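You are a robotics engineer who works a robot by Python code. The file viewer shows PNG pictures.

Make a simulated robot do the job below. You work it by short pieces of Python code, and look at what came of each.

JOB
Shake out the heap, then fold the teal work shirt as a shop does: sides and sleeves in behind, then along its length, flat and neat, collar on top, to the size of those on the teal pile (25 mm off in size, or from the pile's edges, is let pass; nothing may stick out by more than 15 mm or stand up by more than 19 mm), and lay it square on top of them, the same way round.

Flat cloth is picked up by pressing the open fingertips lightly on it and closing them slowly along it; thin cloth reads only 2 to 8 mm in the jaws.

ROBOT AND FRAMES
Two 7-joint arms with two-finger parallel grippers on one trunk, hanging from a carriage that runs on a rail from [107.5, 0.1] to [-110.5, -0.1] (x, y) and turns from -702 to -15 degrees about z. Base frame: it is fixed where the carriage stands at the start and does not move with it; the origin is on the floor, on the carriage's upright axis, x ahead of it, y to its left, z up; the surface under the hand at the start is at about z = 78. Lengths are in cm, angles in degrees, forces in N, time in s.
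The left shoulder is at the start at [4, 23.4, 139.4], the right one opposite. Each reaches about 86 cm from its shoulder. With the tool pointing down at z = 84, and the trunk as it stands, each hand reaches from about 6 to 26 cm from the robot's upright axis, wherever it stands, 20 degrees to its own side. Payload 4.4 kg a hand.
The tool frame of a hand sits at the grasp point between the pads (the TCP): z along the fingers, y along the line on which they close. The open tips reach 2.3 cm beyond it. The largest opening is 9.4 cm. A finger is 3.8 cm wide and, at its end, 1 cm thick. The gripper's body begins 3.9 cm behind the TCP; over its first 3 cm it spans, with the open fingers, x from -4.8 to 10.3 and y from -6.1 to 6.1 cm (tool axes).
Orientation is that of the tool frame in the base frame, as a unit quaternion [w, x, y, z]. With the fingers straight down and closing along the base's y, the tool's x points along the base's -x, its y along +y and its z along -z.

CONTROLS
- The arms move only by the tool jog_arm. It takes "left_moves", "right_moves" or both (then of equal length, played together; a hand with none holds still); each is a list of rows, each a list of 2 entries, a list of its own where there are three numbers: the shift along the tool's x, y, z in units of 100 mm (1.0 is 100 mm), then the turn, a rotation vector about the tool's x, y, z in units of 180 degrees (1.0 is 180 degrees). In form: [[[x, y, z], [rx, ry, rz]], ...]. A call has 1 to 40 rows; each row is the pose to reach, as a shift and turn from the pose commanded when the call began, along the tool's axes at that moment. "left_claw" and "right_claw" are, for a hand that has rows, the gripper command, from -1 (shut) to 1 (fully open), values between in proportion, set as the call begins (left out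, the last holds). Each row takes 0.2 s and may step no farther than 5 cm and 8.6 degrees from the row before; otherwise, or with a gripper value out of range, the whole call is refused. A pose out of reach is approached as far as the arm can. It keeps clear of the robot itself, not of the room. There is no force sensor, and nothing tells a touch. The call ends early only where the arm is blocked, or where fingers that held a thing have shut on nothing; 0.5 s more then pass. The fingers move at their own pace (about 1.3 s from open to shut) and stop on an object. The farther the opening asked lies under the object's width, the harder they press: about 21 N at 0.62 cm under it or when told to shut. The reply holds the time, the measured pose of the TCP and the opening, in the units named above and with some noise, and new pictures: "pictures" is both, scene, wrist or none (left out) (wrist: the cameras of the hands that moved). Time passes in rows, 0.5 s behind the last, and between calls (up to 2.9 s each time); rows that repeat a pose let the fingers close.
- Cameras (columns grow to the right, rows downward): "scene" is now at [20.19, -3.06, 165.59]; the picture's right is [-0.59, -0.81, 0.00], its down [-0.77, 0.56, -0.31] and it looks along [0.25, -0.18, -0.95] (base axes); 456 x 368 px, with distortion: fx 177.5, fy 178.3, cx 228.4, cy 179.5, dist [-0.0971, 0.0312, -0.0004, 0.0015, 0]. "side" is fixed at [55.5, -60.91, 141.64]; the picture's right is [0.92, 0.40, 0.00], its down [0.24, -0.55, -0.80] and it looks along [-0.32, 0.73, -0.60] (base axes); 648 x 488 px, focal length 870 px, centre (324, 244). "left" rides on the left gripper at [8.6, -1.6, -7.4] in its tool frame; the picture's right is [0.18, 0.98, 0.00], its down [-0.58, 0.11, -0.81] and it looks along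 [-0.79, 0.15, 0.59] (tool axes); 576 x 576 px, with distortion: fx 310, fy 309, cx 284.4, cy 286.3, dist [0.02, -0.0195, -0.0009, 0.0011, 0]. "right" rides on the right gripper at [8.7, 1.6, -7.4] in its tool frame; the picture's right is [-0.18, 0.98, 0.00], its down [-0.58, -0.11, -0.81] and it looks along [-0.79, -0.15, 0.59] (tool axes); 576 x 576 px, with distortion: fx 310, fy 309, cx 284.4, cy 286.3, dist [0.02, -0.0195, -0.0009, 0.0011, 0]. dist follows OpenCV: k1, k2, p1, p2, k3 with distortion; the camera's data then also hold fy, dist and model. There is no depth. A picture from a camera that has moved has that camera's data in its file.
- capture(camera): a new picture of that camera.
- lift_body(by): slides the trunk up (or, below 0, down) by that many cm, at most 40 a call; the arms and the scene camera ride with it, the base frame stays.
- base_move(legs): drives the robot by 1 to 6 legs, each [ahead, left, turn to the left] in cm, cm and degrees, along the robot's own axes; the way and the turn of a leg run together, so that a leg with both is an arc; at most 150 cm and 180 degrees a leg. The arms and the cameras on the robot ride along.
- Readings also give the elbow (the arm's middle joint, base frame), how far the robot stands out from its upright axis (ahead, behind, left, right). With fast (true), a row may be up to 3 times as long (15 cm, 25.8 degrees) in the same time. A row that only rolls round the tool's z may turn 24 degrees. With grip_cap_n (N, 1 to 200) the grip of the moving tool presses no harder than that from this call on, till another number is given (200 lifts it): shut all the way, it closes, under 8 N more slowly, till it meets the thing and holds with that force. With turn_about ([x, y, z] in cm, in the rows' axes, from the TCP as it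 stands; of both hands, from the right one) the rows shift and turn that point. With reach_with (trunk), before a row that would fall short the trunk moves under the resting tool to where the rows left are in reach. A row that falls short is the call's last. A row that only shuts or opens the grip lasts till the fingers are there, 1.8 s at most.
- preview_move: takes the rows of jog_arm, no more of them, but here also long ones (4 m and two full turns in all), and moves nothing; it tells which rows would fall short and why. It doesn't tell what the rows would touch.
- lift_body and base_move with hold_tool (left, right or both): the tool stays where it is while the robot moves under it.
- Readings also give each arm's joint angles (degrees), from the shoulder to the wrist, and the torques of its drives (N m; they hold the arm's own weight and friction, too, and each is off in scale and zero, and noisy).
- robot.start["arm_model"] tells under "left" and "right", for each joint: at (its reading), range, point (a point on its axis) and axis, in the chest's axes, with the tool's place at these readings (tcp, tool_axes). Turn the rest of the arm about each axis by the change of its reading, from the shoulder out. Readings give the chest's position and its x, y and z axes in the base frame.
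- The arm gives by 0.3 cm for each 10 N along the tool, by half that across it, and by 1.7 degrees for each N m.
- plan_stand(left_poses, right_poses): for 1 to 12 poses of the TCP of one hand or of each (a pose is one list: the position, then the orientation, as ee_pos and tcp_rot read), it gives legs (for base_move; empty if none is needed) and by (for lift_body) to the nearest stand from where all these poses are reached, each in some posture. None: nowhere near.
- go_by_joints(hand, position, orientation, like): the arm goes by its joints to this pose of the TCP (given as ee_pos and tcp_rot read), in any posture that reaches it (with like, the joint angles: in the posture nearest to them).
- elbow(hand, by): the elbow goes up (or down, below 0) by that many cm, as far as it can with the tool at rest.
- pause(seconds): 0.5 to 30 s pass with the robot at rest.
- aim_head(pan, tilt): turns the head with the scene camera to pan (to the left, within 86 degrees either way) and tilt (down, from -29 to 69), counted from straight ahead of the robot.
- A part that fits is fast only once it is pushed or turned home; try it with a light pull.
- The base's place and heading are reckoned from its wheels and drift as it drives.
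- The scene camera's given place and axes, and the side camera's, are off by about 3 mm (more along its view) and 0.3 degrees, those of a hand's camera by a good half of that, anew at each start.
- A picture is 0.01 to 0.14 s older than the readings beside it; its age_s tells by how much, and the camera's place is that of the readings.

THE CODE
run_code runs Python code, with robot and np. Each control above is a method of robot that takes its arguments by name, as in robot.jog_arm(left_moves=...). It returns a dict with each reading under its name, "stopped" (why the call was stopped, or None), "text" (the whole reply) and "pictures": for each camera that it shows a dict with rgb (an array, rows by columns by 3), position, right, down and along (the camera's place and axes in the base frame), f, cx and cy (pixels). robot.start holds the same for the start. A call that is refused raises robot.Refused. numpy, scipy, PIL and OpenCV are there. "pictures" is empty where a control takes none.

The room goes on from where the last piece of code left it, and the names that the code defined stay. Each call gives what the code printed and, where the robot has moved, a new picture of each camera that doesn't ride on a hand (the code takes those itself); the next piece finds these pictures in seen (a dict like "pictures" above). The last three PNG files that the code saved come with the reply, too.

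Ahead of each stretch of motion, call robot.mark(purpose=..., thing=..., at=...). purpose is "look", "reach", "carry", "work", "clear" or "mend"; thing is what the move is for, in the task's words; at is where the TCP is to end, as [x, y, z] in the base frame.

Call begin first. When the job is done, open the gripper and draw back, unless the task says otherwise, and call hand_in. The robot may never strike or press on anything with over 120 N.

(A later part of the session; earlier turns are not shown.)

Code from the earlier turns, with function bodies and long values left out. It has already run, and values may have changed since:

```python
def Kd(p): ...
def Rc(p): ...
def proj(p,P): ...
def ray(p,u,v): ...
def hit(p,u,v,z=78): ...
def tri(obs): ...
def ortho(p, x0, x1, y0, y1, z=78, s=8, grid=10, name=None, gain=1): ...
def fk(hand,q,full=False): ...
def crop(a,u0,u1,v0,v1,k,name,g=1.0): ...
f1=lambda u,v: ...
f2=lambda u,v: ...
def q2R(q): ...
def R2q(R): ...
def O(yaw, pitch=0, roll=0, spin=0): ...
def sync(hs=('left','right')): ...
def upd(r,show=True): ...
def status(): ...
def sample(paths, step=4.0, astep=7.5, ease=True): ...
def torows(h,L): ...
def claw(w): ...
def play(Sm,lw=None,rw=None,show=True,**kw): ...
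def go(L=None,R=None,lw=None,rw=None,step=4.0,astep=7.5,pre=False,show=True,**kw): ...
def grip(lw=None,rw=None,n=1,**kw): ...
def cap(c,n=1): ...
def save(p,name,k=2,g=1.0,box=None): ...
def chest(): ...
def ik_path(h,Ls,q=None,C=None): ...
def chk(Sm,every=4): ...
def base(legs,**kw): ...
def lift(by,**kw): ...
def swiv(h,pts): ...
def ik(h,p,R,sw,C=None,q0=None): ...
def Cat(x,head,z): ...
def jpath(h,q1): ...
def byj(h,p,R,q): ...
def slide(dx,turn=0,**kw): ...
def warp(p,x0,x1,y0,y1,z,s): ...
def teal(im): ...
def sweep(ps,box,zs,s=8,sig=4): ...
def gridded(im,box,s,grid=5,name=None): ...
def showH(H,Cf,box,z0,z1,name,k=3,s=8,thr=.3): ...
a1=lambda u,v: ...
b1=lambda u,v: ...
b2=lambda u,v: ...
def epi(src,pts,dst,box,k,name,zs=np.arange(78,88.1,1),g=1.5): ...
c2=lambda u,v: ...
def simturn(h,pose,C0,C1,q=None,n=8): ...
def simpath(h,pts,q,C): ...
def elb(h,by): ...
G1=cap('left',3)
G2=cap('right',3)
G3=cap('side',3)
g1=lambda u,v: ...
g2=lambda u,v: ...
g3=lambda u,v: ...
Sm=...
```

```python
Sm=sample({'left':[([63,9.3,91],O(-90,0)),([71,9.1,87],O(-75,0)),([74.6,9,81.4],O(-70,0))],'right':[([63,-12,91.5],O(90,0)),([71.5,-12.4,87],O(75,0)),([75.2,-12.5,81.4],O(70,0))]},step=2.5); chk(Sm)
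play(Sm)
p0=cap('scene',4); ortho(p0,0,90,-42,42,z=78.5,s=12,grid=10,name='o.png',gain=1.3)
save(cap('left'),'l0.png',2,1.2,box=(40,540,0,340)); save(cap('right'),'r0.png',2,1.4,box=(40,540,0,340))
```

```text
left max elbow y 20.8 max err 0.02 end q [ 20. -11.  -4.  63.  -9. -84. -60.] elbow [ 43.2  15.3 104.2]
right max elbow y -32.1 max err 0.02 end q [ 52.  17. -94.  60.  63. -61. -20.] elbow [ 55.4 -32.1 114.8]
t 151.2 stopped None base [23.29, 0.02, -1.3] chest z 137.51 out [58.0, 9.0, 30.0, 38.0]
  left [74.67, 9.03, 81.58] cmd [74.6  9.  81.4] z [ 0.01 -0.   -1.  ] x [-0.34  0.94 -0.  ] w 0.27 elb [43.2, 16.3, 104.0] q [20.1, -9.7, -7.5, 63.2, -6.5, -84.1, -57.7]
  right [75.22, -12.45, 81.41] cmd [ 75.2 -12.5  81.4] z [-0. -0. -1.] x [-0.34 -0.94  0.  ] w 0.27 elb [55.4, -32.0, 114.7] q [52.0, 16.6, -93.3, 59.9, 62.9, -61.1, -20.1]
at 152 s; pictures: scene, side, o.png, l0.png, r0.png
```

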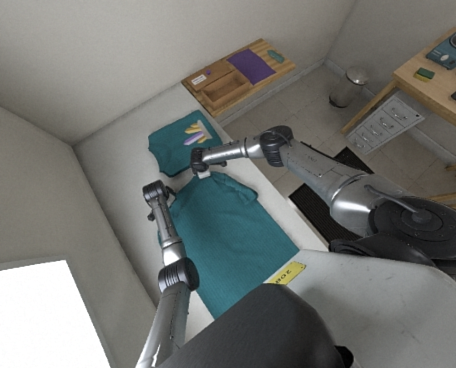

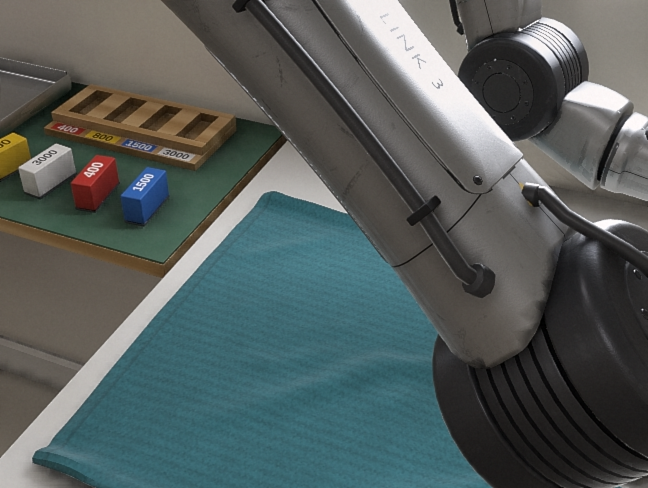

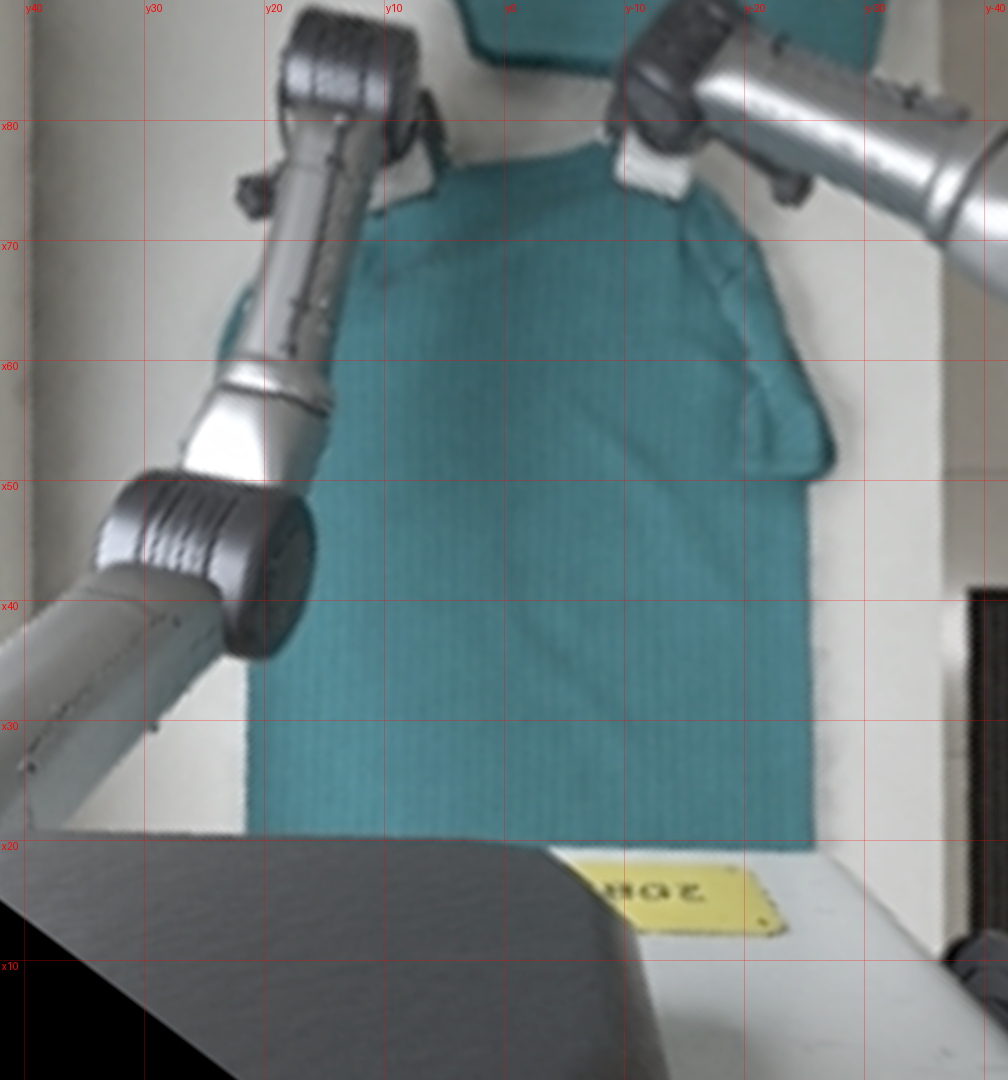

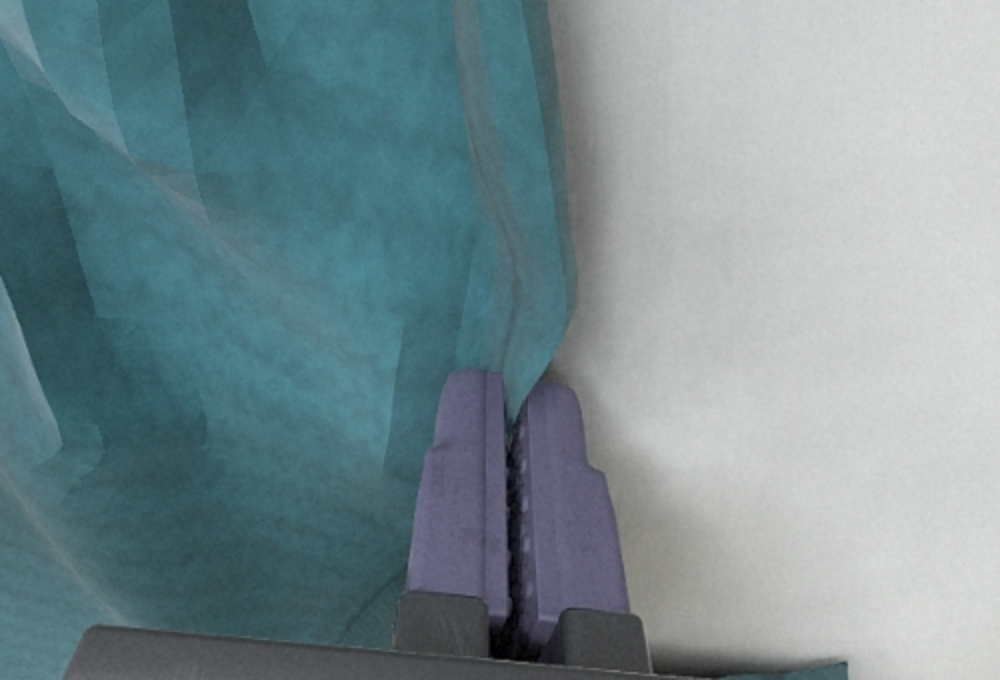

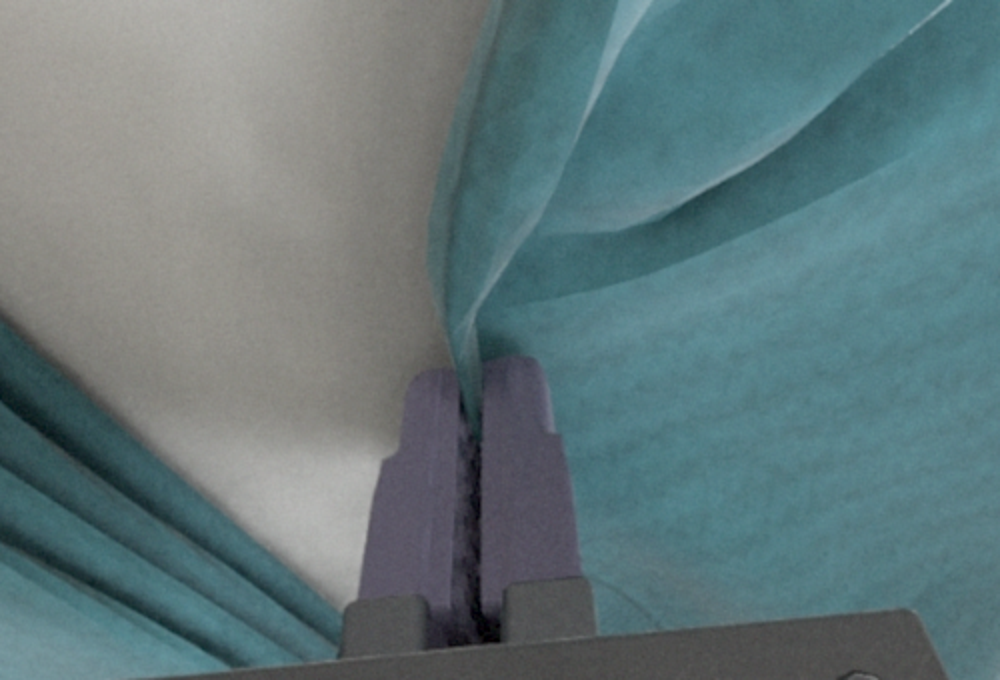

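```python
go(L=[([75.8,9,81.0],None)],R=[([75.2,-12.5,81.0],None)],show=False)
robot.mark(purpose='clear',thing='collar of the teal work shirt',at=[76,9,88])
grip(lw=3,rw=3,show=False)
robot.mark(purpose='reach',thing='sleeve cuffs of the teal work shirt',at=[52,18,93])
Sm=sample({'left':[([75.8,9.3,86],None),([52,18,93],O(0,8))],'right':[([75.2,-12.8,86],None),([50,-23,94],O(0,0))]}); chk(Sm)
```

```text
left max elbow y 16.2 max err 0.04 end q [-20. -23.   6. 129. -17. -97. -17.] elbow [ 18.7   9.2 103.9]
right max elbow y -33.0 max err 0.04 end q [ 38.  56. -87. 129.  41. -79.  76.] elbow [ 40.6 -53.1 118.9]
at 154 s; pictures: scene, side
```

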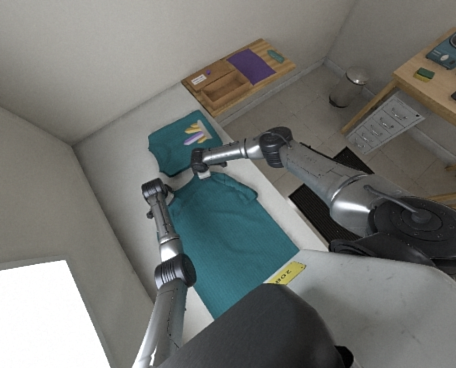

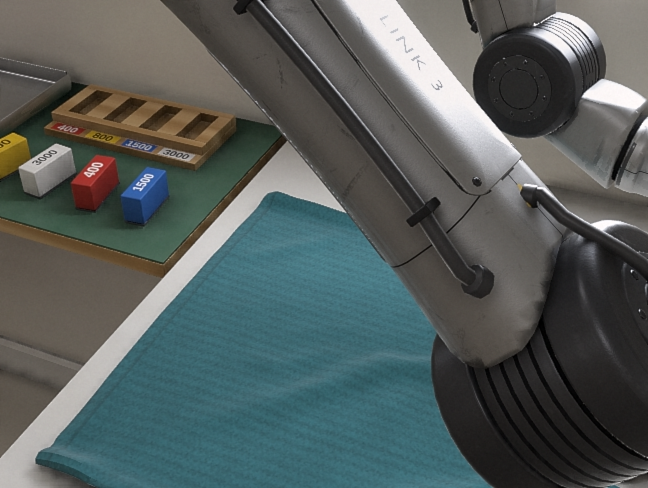

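```python
play(Sm,lw=6,rw=6)
H0=cap('scene',4); ortho(H0,0,90,-42,42,z=78.5,s=12,grid=10,name='o.png',gain=1.3)
H1=cap('left',3); H2=cap('right',3); H3=cap('side',3)
save(H1,'l.png',2.4,1.2,box=(40,540,0,340)); save(H2,'r.png',2.4,1.4,box=(40,540,0,340))
```

```text
t 156.7 stopped None base [23.29, 0.02, -1.3] chest z 137.53 out [32.0, 12.0, 30.0, 59.0]
  left [51.94, 18.02, 93.0] cmd [52. 18. 93.] z [ 0.14  0.   -0.99] x [-0.99 -0.   -0.14] w 6.04 elb [17.7, 16.7, 102.0] q [-20.6, -10.4, -2.4, 128.7, -10.6, -99.5, -3.2]
  right [49.99, -23.0, 94.0] cmd [ 50. -23.  94.] z [ 0.  0. -1.] x [-1. -0. -0.] w 5.97 elb [40.7, -53.1, 119.0] q [37.8, 55.8, -87.0, 129.3, 41.3, -78.6, 76.4]
at 157 s; pictures: scene, side, o.png, l.png, r.png
```

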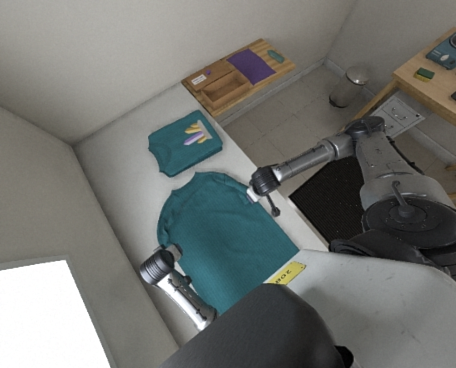

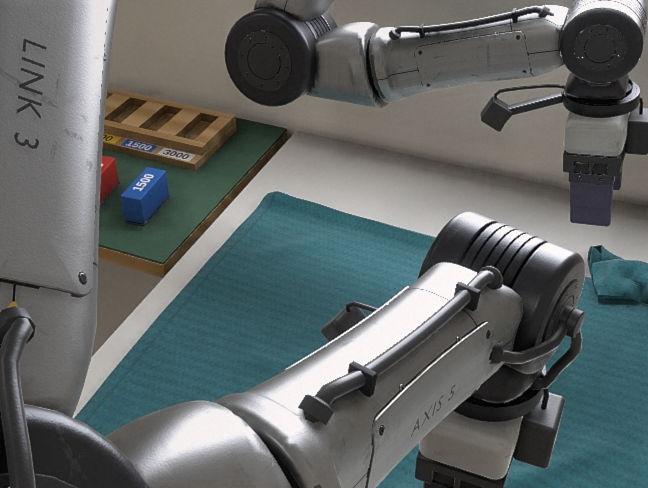

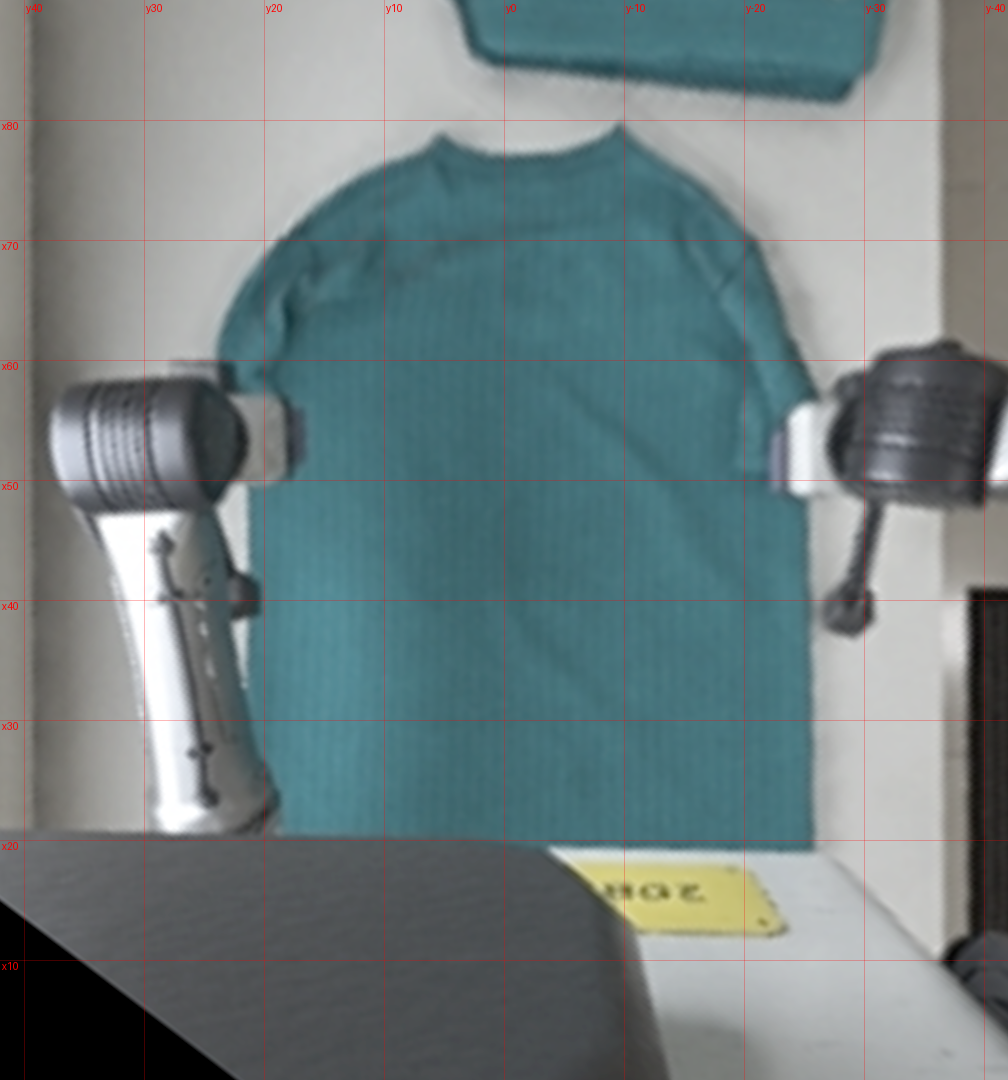

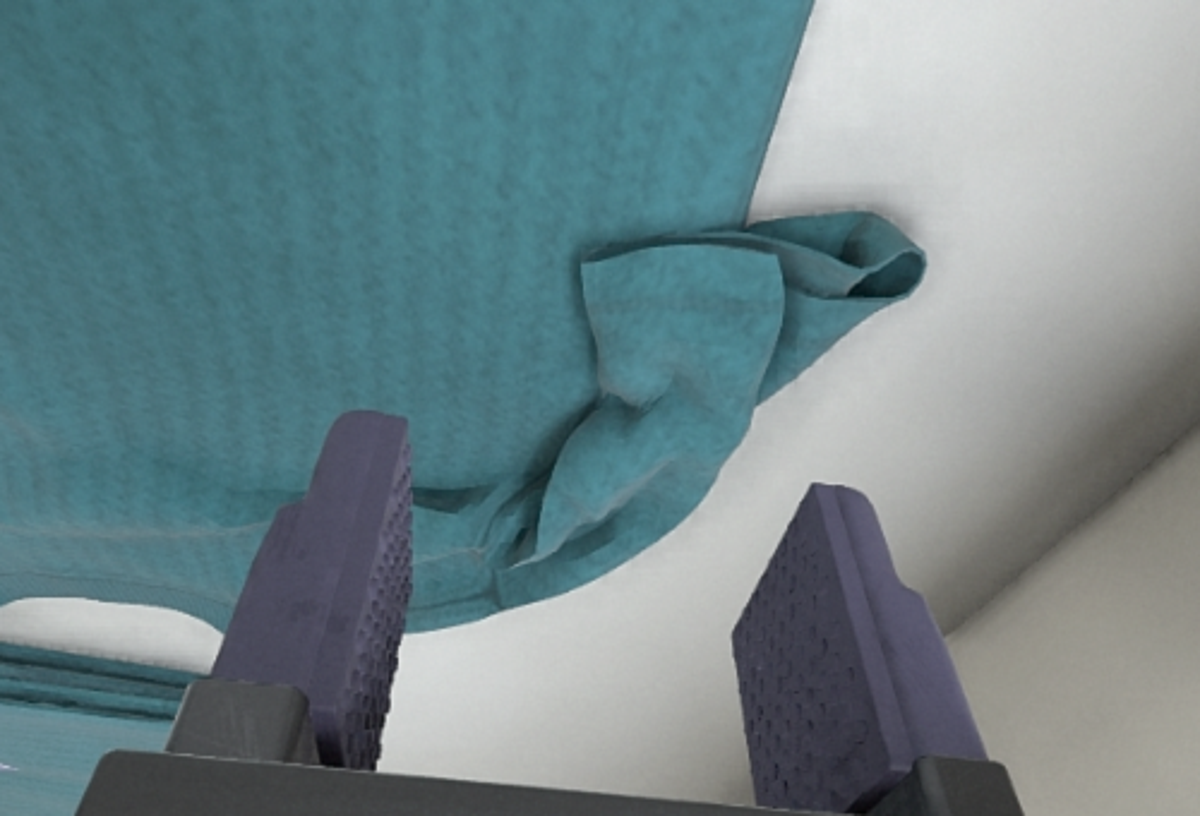

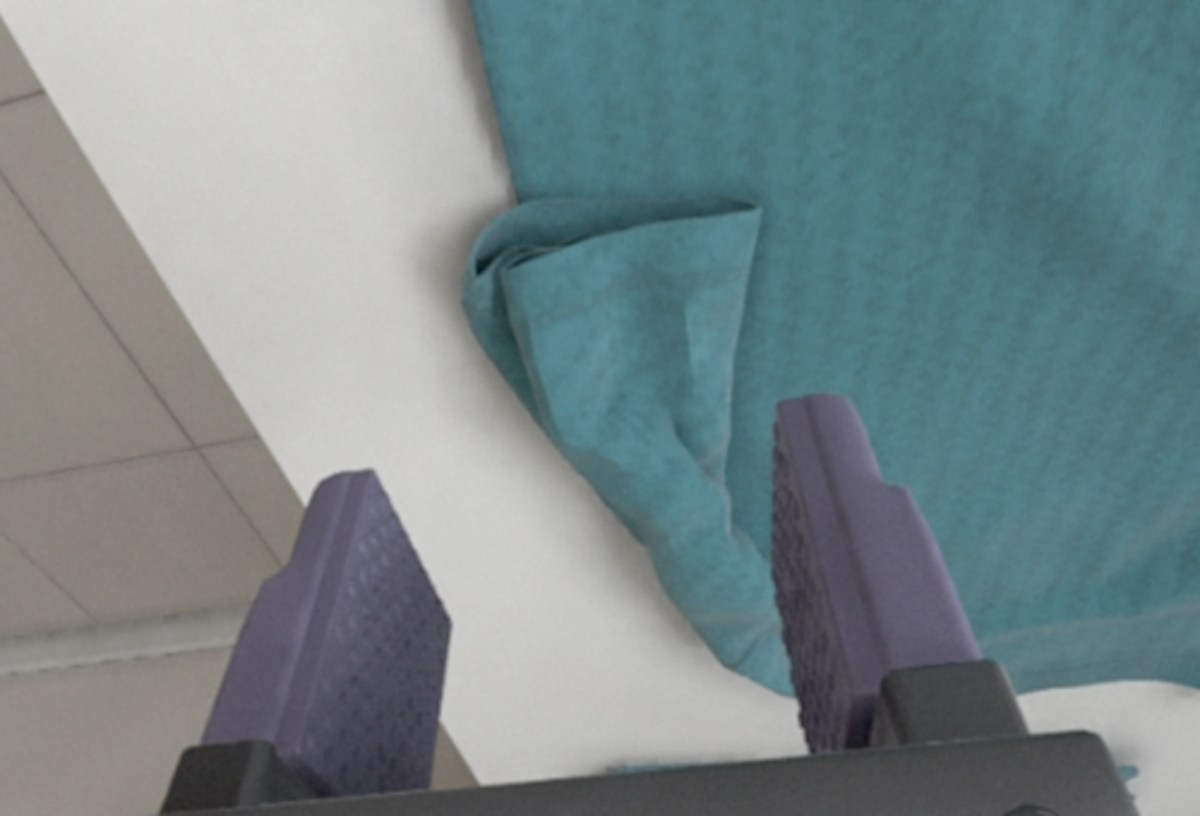

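```python
h1=lambda u,v:(H1,u/2.4+40-.5,v/2.4-.5); h2=lambda u,v:(H2,u/2.4+40-.5,v/2.4-.5)
save(H3,'s.png',10,1.3,box=(560,648,230,330))
print(tri([h1(583,263),(H3,598,302)]))
print(tri([h2(760,207),g2(385,205)]))
print('wall',[hit(*h1(u,v),78).round(1) for u,v in [(1195,425),(1050,545),(960,630)]])
ortho(H1,46,80,2,36,z=79.3,s=28,grid=2,name='o1.png'); ortho(H2,46,80,-38,-4,z=79.3,s=28,grid=2,name='o2.png',gain=1.2)
```

```text
(array([54.63758832, 17.84808369, 78.92717278]), [0.3213596077069956, 0.3213596077070172])
(array([ 50.53415213, -18.50862823,  78.50168398]), [0.42270593746253426, 0.42270593746254137])
wall [array([57. , 40.2, 78. ]), array([63.8, 40. , 78. ]), array([70.7, 40.5, 78. ])]
at 157 s; pictures: s.png, o1.png, o2.png
```

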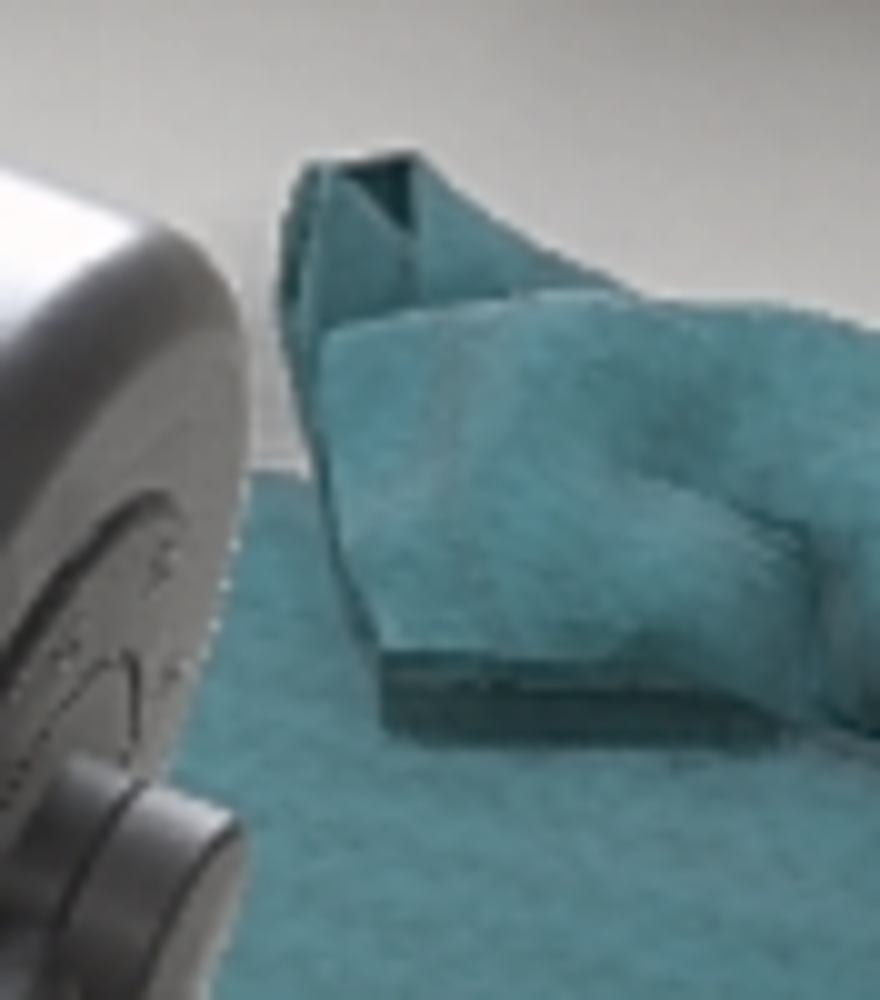

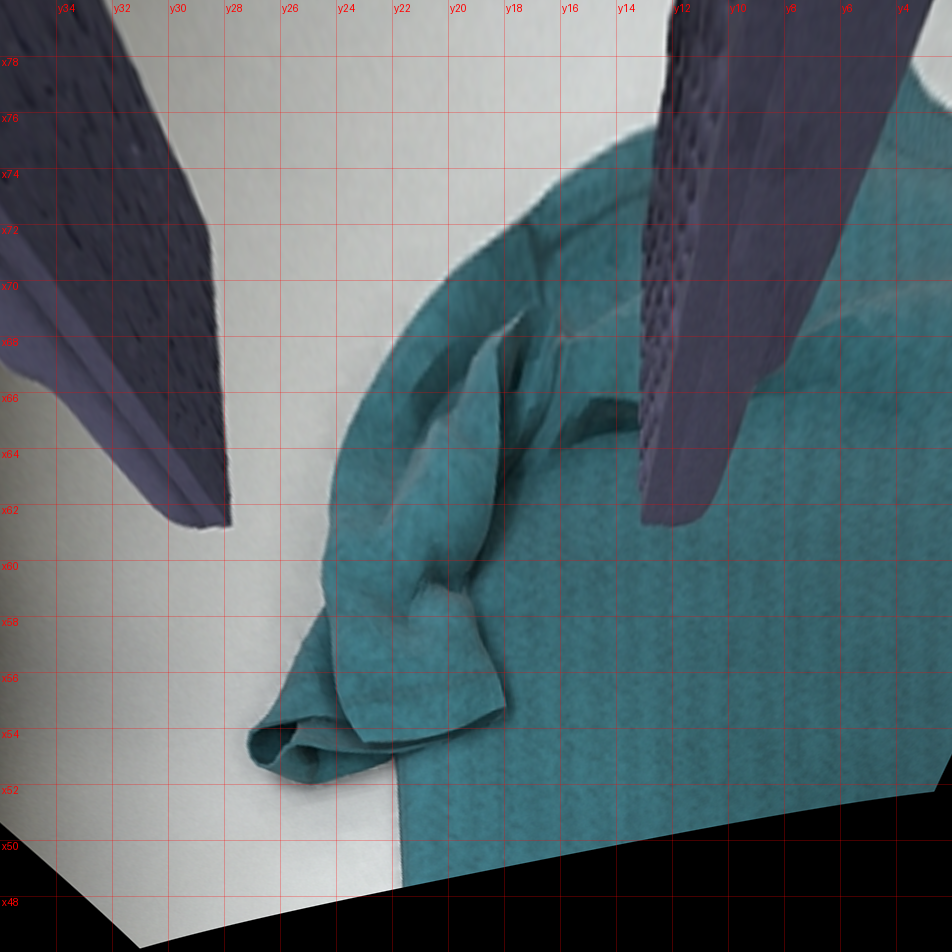

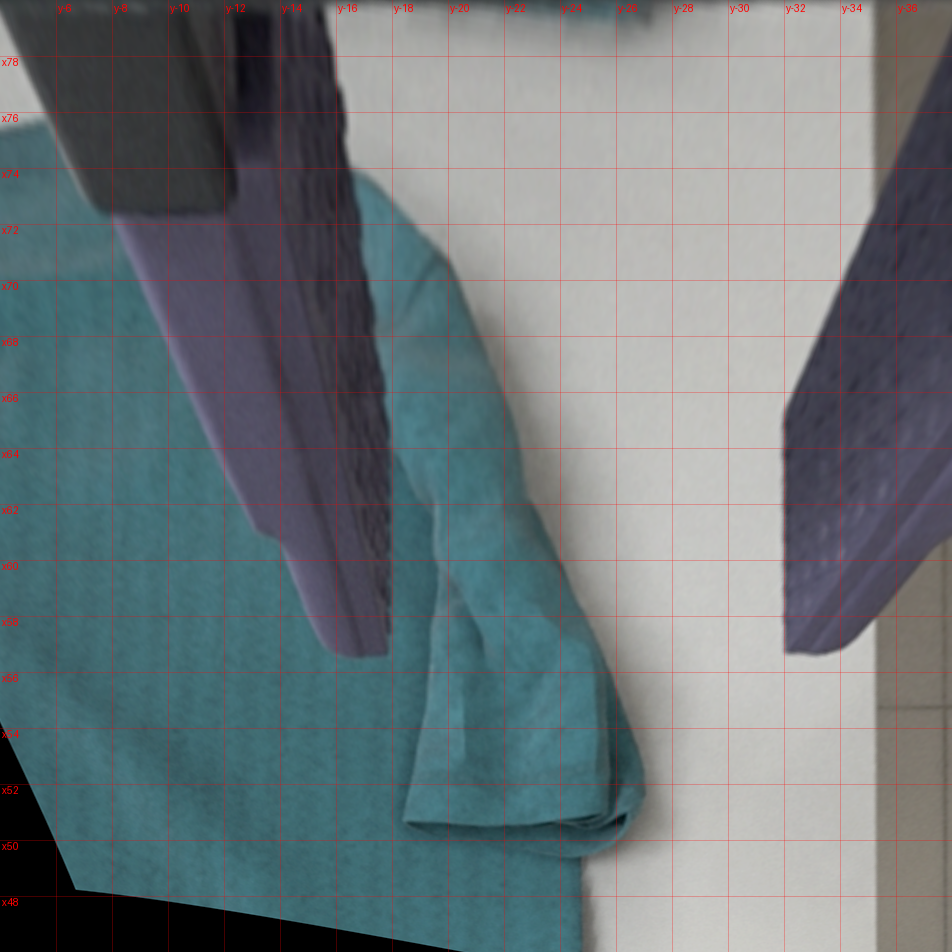

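```python
robot.mark(purpose='reach',thing='sleeve cuffs of the teal work shirt',at=[56.3,18.9,81])
Sm=sample({'left':[([56,18.8,85],O(10,0)),([56.2,18.8,81.0],None)],'right':[([52.2,-19.4,85],O(-5,0)),([52.3,-19.4,80.9],None)]},step=2.5); chk(Sm)
play(Sm,lw=3.8,rw=3.8)
save(cap('left'),'l0.png',2,1.2,box=(40,540,0,340)); save(cap('right'),'r0.png',2,1.4,box=(40,540,0,340))
```

```text
left max elbow y 16.6 max err 0.03 end q [-11. -12.   5. 101. -10. -89.   4.] elbow [ 23.8  16.2 100.9]
right max elbow y -46.6 max err 0.03 end q [ 31.  42. -89. 104.  35. -67.  78.] elbow [ 41.8 -46.6 112. ]
t 158.5 stopped None base [23.29, 0.02, -1.3] chest z 137.43 out [37.0, 9.0, 30.0, 53.0]
  left [56.2, 18.79, 81.05] cmd [56.2 18.8 81. ] z [ 0.01  0.   -1.  ] x [-0.98 -0.18 -0.01] w 3.84 elb [23.6, 17.8, 100.5] q [-11.3, -8.8, 2.1, 101.4, -8.3, -89.4, 7.7]
  right [52.24, -19.4, 80.97] cmd [ 52.3 -19.4  80.9] z [-0.  0. -1.] x [-1.    0.08  0.  ] w 3.76 elb [41.9, -46.7, 112.0] q [31.7, 42.0, -89.2, 104.7, 35.4, -67.4, 77.5]
at 159 s; pictures: scene, side, l0.png, r0.png
```

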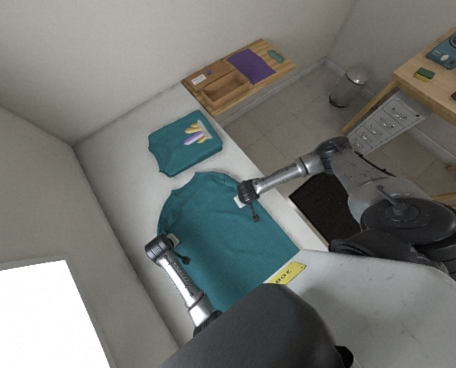

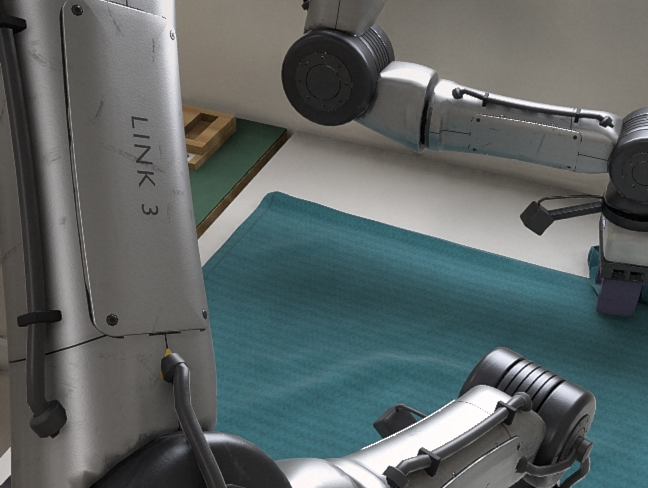

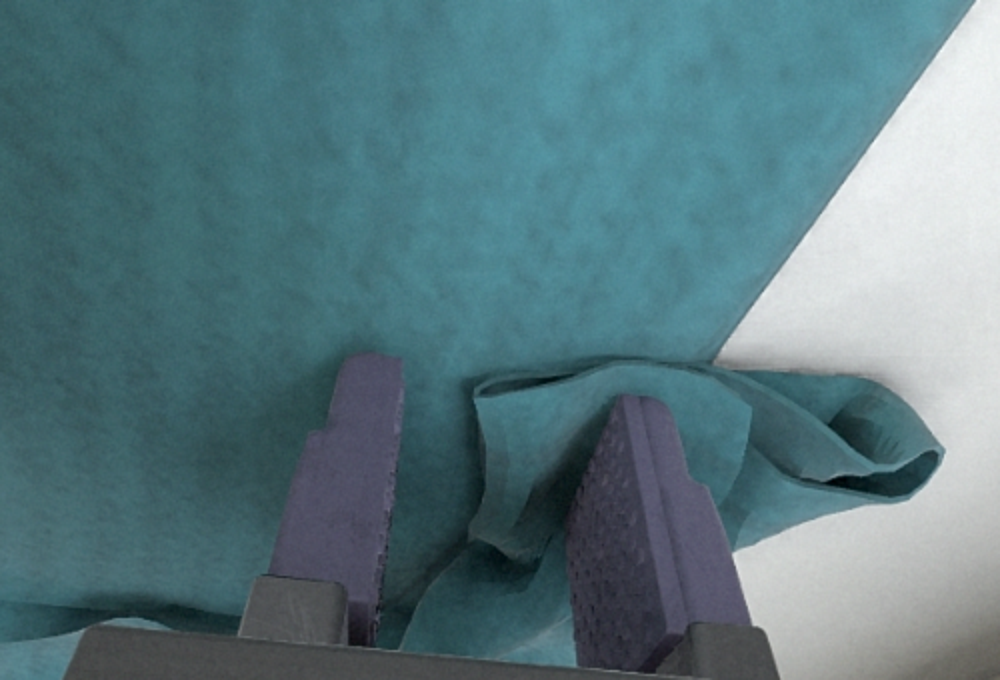

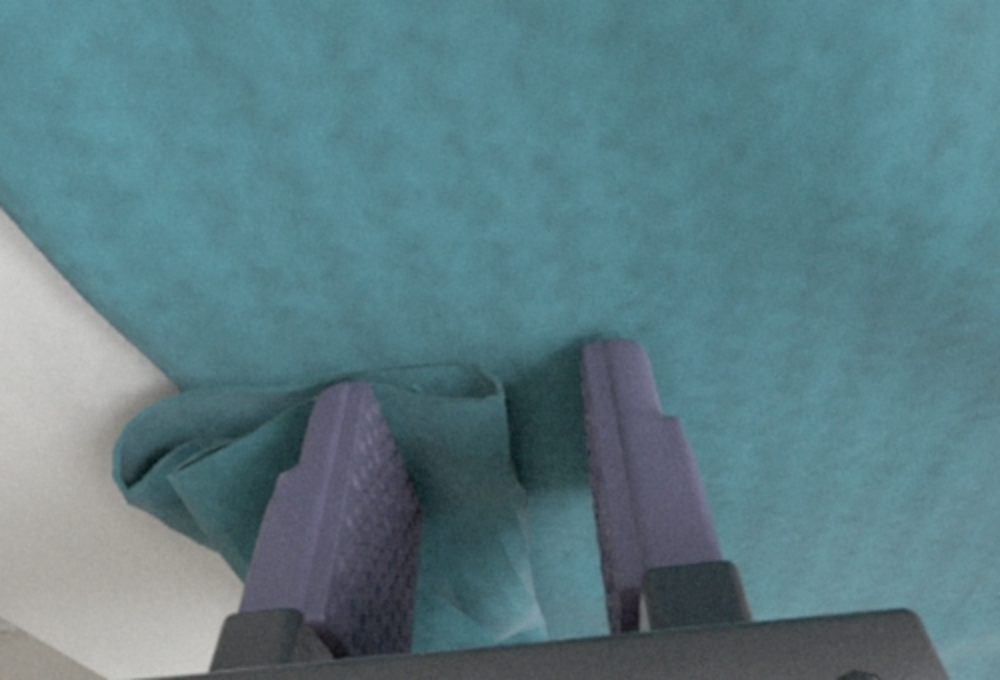

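```python
robot.mark(purpose='work',thing='sleeves of the teal work shirt: spread them flat',at=[64,32,81])
grip(lw=0,rw=0)
Sm=sample({'left':[([57.5,20.5,87],O(0,0,8)),([62,28,88],O(-15,0,28))],'right':[([54.5,-22,87],O(5,0,-5)),([61,-32.5,88],O(25,0,-15))]},step=2.5); chk(Sm)
play(Sm)
p0=cap('scene',4); ortho(p0,30,90,-42,42,z=79,s=13,grid=10,name='o.png',gain=1.3)
save(cap('left'),'l0.png',2,1.2,box=(40,540,0,340)); save(cap('right'),'r0.png',2,1.4,box=(40,540,0,340))
```

```text
t 159.9 stopped None base [23.29, 0.02, -1.3] chest z 137.41 out [38.0, 9.0, 30.0, 53.0]
  left [56.23, 18.78, 81.08] cmd [56.2 18.8 81. ] z [ 0. -0. -1.] x [-0.98 -0.18 -0.  ] w 0.38 elb [23.6, 17.8, 100.5] q [-11.2, -8.8, 2.2, 101.4, -8.1, -89.6, 7.6]
  right [52.31, -19.33, 80.95] cmd [ 52.3 -19.4  80.9] z [-0.  0. -1.] x [-1.    0.08  0.  ] w 0.27 elb [42.0, -46.6, 111.9] q [31.7, 41.9, -89.2, 104.6, 35.4, -67.5, 77.5]
left max elbow y 27.4 max err 0.05 end q [ -5.   7. -10. 105. -22. -97.  -7.] elbow [ 28.1  27.4 100.1]
right max elbow y -47.0 max err 0.02 end q [ 48.  54. -95. 106.  39. -72.  42.] elbow [ 44.1 -52.3 120.6]
t 162.4 stopped None base [23.29, 0.02, -1.3] chest z 137.59 out [43.0, 9.0, 33.0, 59.0]
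  left [62.0, 28.04, 88.03] cmd [62. 28. 88.] z [ 0.12  0.45 -0.88] x [-0.97  0.26 -0.  ] w 0.38 elb [28.0, 27.3, 100.2] q [-4.6, 7.0, -9.4, 104.9, -22.0, -96.6, -6.5]
  right [60.99, -32.49, 87.99] cmd [ 61.  -32.5  88. ] z [ 0.11 -0.24 -0.97] x [-0.91 -0.42  0.  ] w 0.27 elb [44.0, -52.2, 120.4] q [46.6, 53.4, -93.7, 106.0, 38.4, -72.4, 41.9]
at 163 s; pictures: scene, side, o.png, l0.png, r0.png
```

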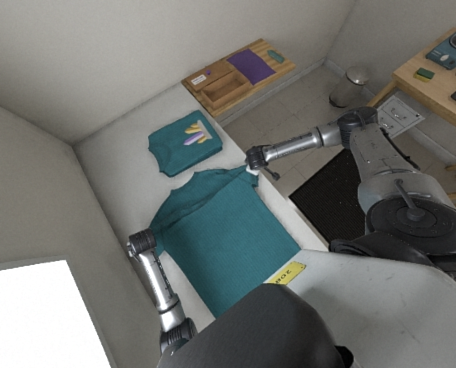

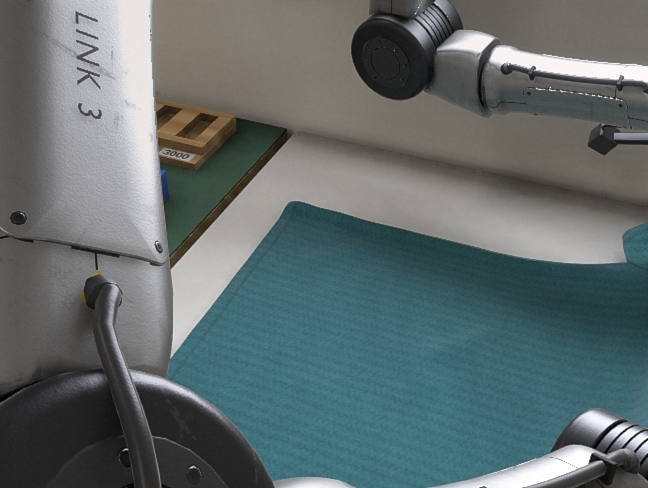

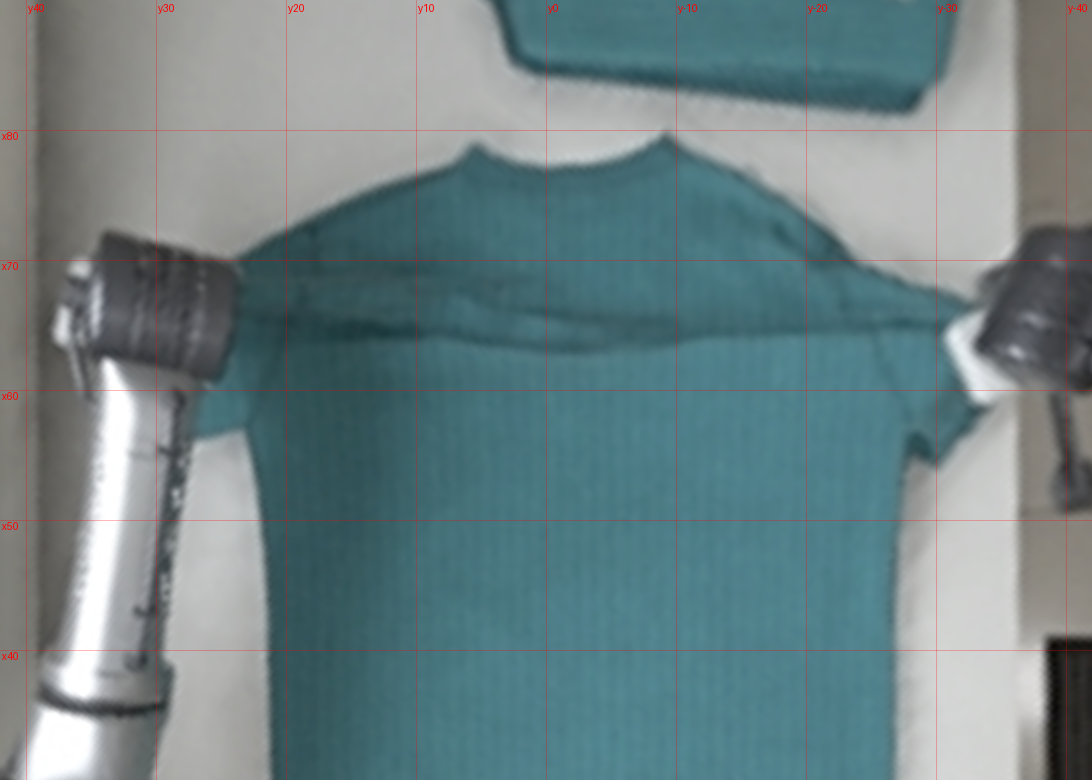

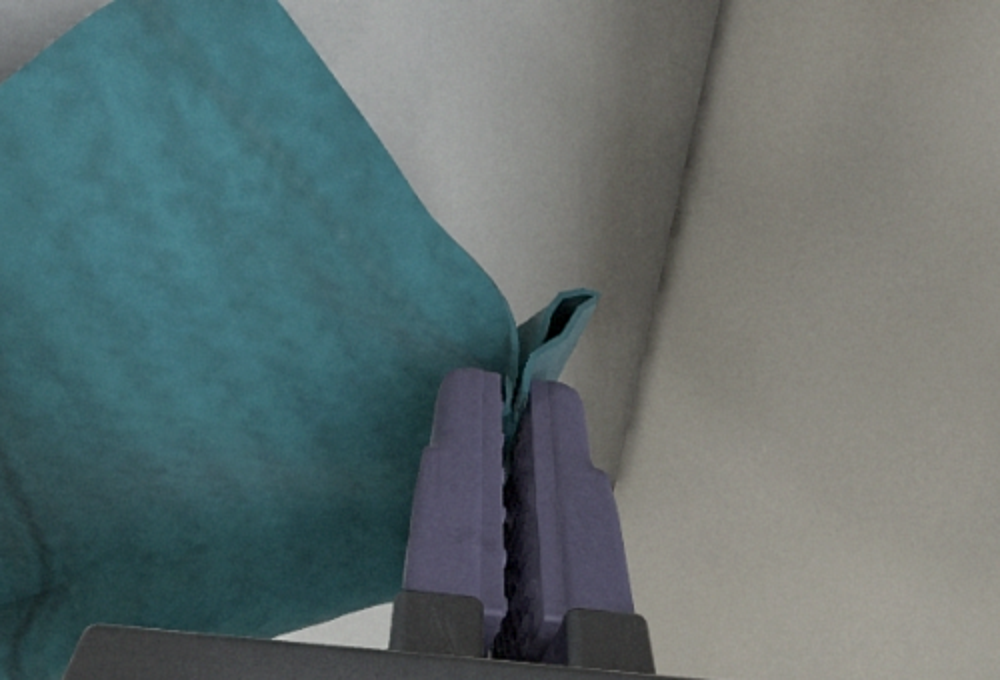

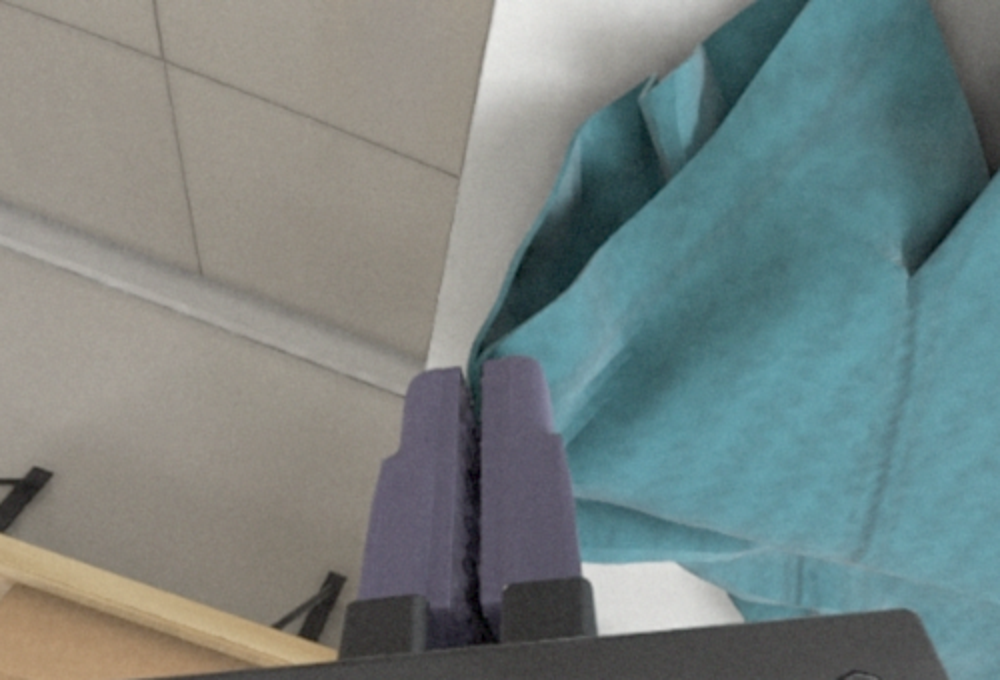

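```python
Sm=sample({'left':[([60.5,28.2,84],O(-15,0,25)),([59.8,28.3,81.0],O(-15,0,22))],'right':[([60,-32.7,84],O(25,0,-15)),([59.3,-32.8,81.0],O(25,0,-15))]},step=2); chk(Sm)
play(Sm,show=False)
robot.mark(purpose='clear',thing='sleeves of the teal work shirt',at=[52,22,94])
grip(lw=3,rw=3,show=False)
Sm=sample({'left':[([59.8,28,86],O(-12,0,20)),([50,22,94],O(0,8,5))],'right':[([59.3,-32.8,86],O(22,0,-12)),([48,-28,95],O(0,0,0))]},step=3); chk(Sm)
play(Sm,lw=6,rw=6)
H0=cap('scene',4); ortho(H0,0,90,-42,42,z=78.5,s=12,grid=10,name='o.png',gain=1.3)
H1=cap('left',3); H2=cap('right',3); H3=cap('side',3)
save(H1,'l.png',2.4,1.2,box=(40,540,0,340)); save(H2,'r.png',2.4,1.4,box=(40,540,0,340))
```

```text
left max elbow y 27.4 max err 0.02 end q [ -7.   7.  -7.  96. -16. -86.  -5.] elbow [ 26.2  27.4 100.3]
right max elbow y -50.3 max err 0.05 end q [ 41.  49. -96.  96.  34. -65.  43.] elbow [ 43.4 -50.3 117.1]
left max elbow y 27.3 max err 0.03 end q [ -23.   -3.   -2.  133.   -9. -102.   -0.] elbow [ 16.1  21.3 101.8]
right max elbow y -50.9 max err 0.03 end q [ 39.  66. -90. 133.  41. -73.  74.] elbow [ 37.5 -56.6 123.2]
t 167.5 stopped None base [23.29, 0.02, -1.3] chest z 137.51 out [30.0, 14.0, 30.0, 63.0]
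  left [49.96, 22.04, 94.0] cmd [50. 22. 94.] z [ 0.14  0.09 -0.99] x [-0.99 -0.   -0.14] w 5.97 elb [16.0, 21.3, 101.9] q [-23.2, -3.4, -2.3, 132.9, -9.4, -101.6, -0.1]
  right [48.03, -28.01, 95.0] cmd [ 48. -28.  95.] z [-0.01  0.   -1.  ] x [-1.    0.    0.01] w 6.0 elb [37.4, -56.5, 123.0] q [38.1, 65.4, -88.7, 132.5, 41.8, -72.9, 73.3]
at 168 s; pictures: scene, side, o.png, l.png, r.png
```

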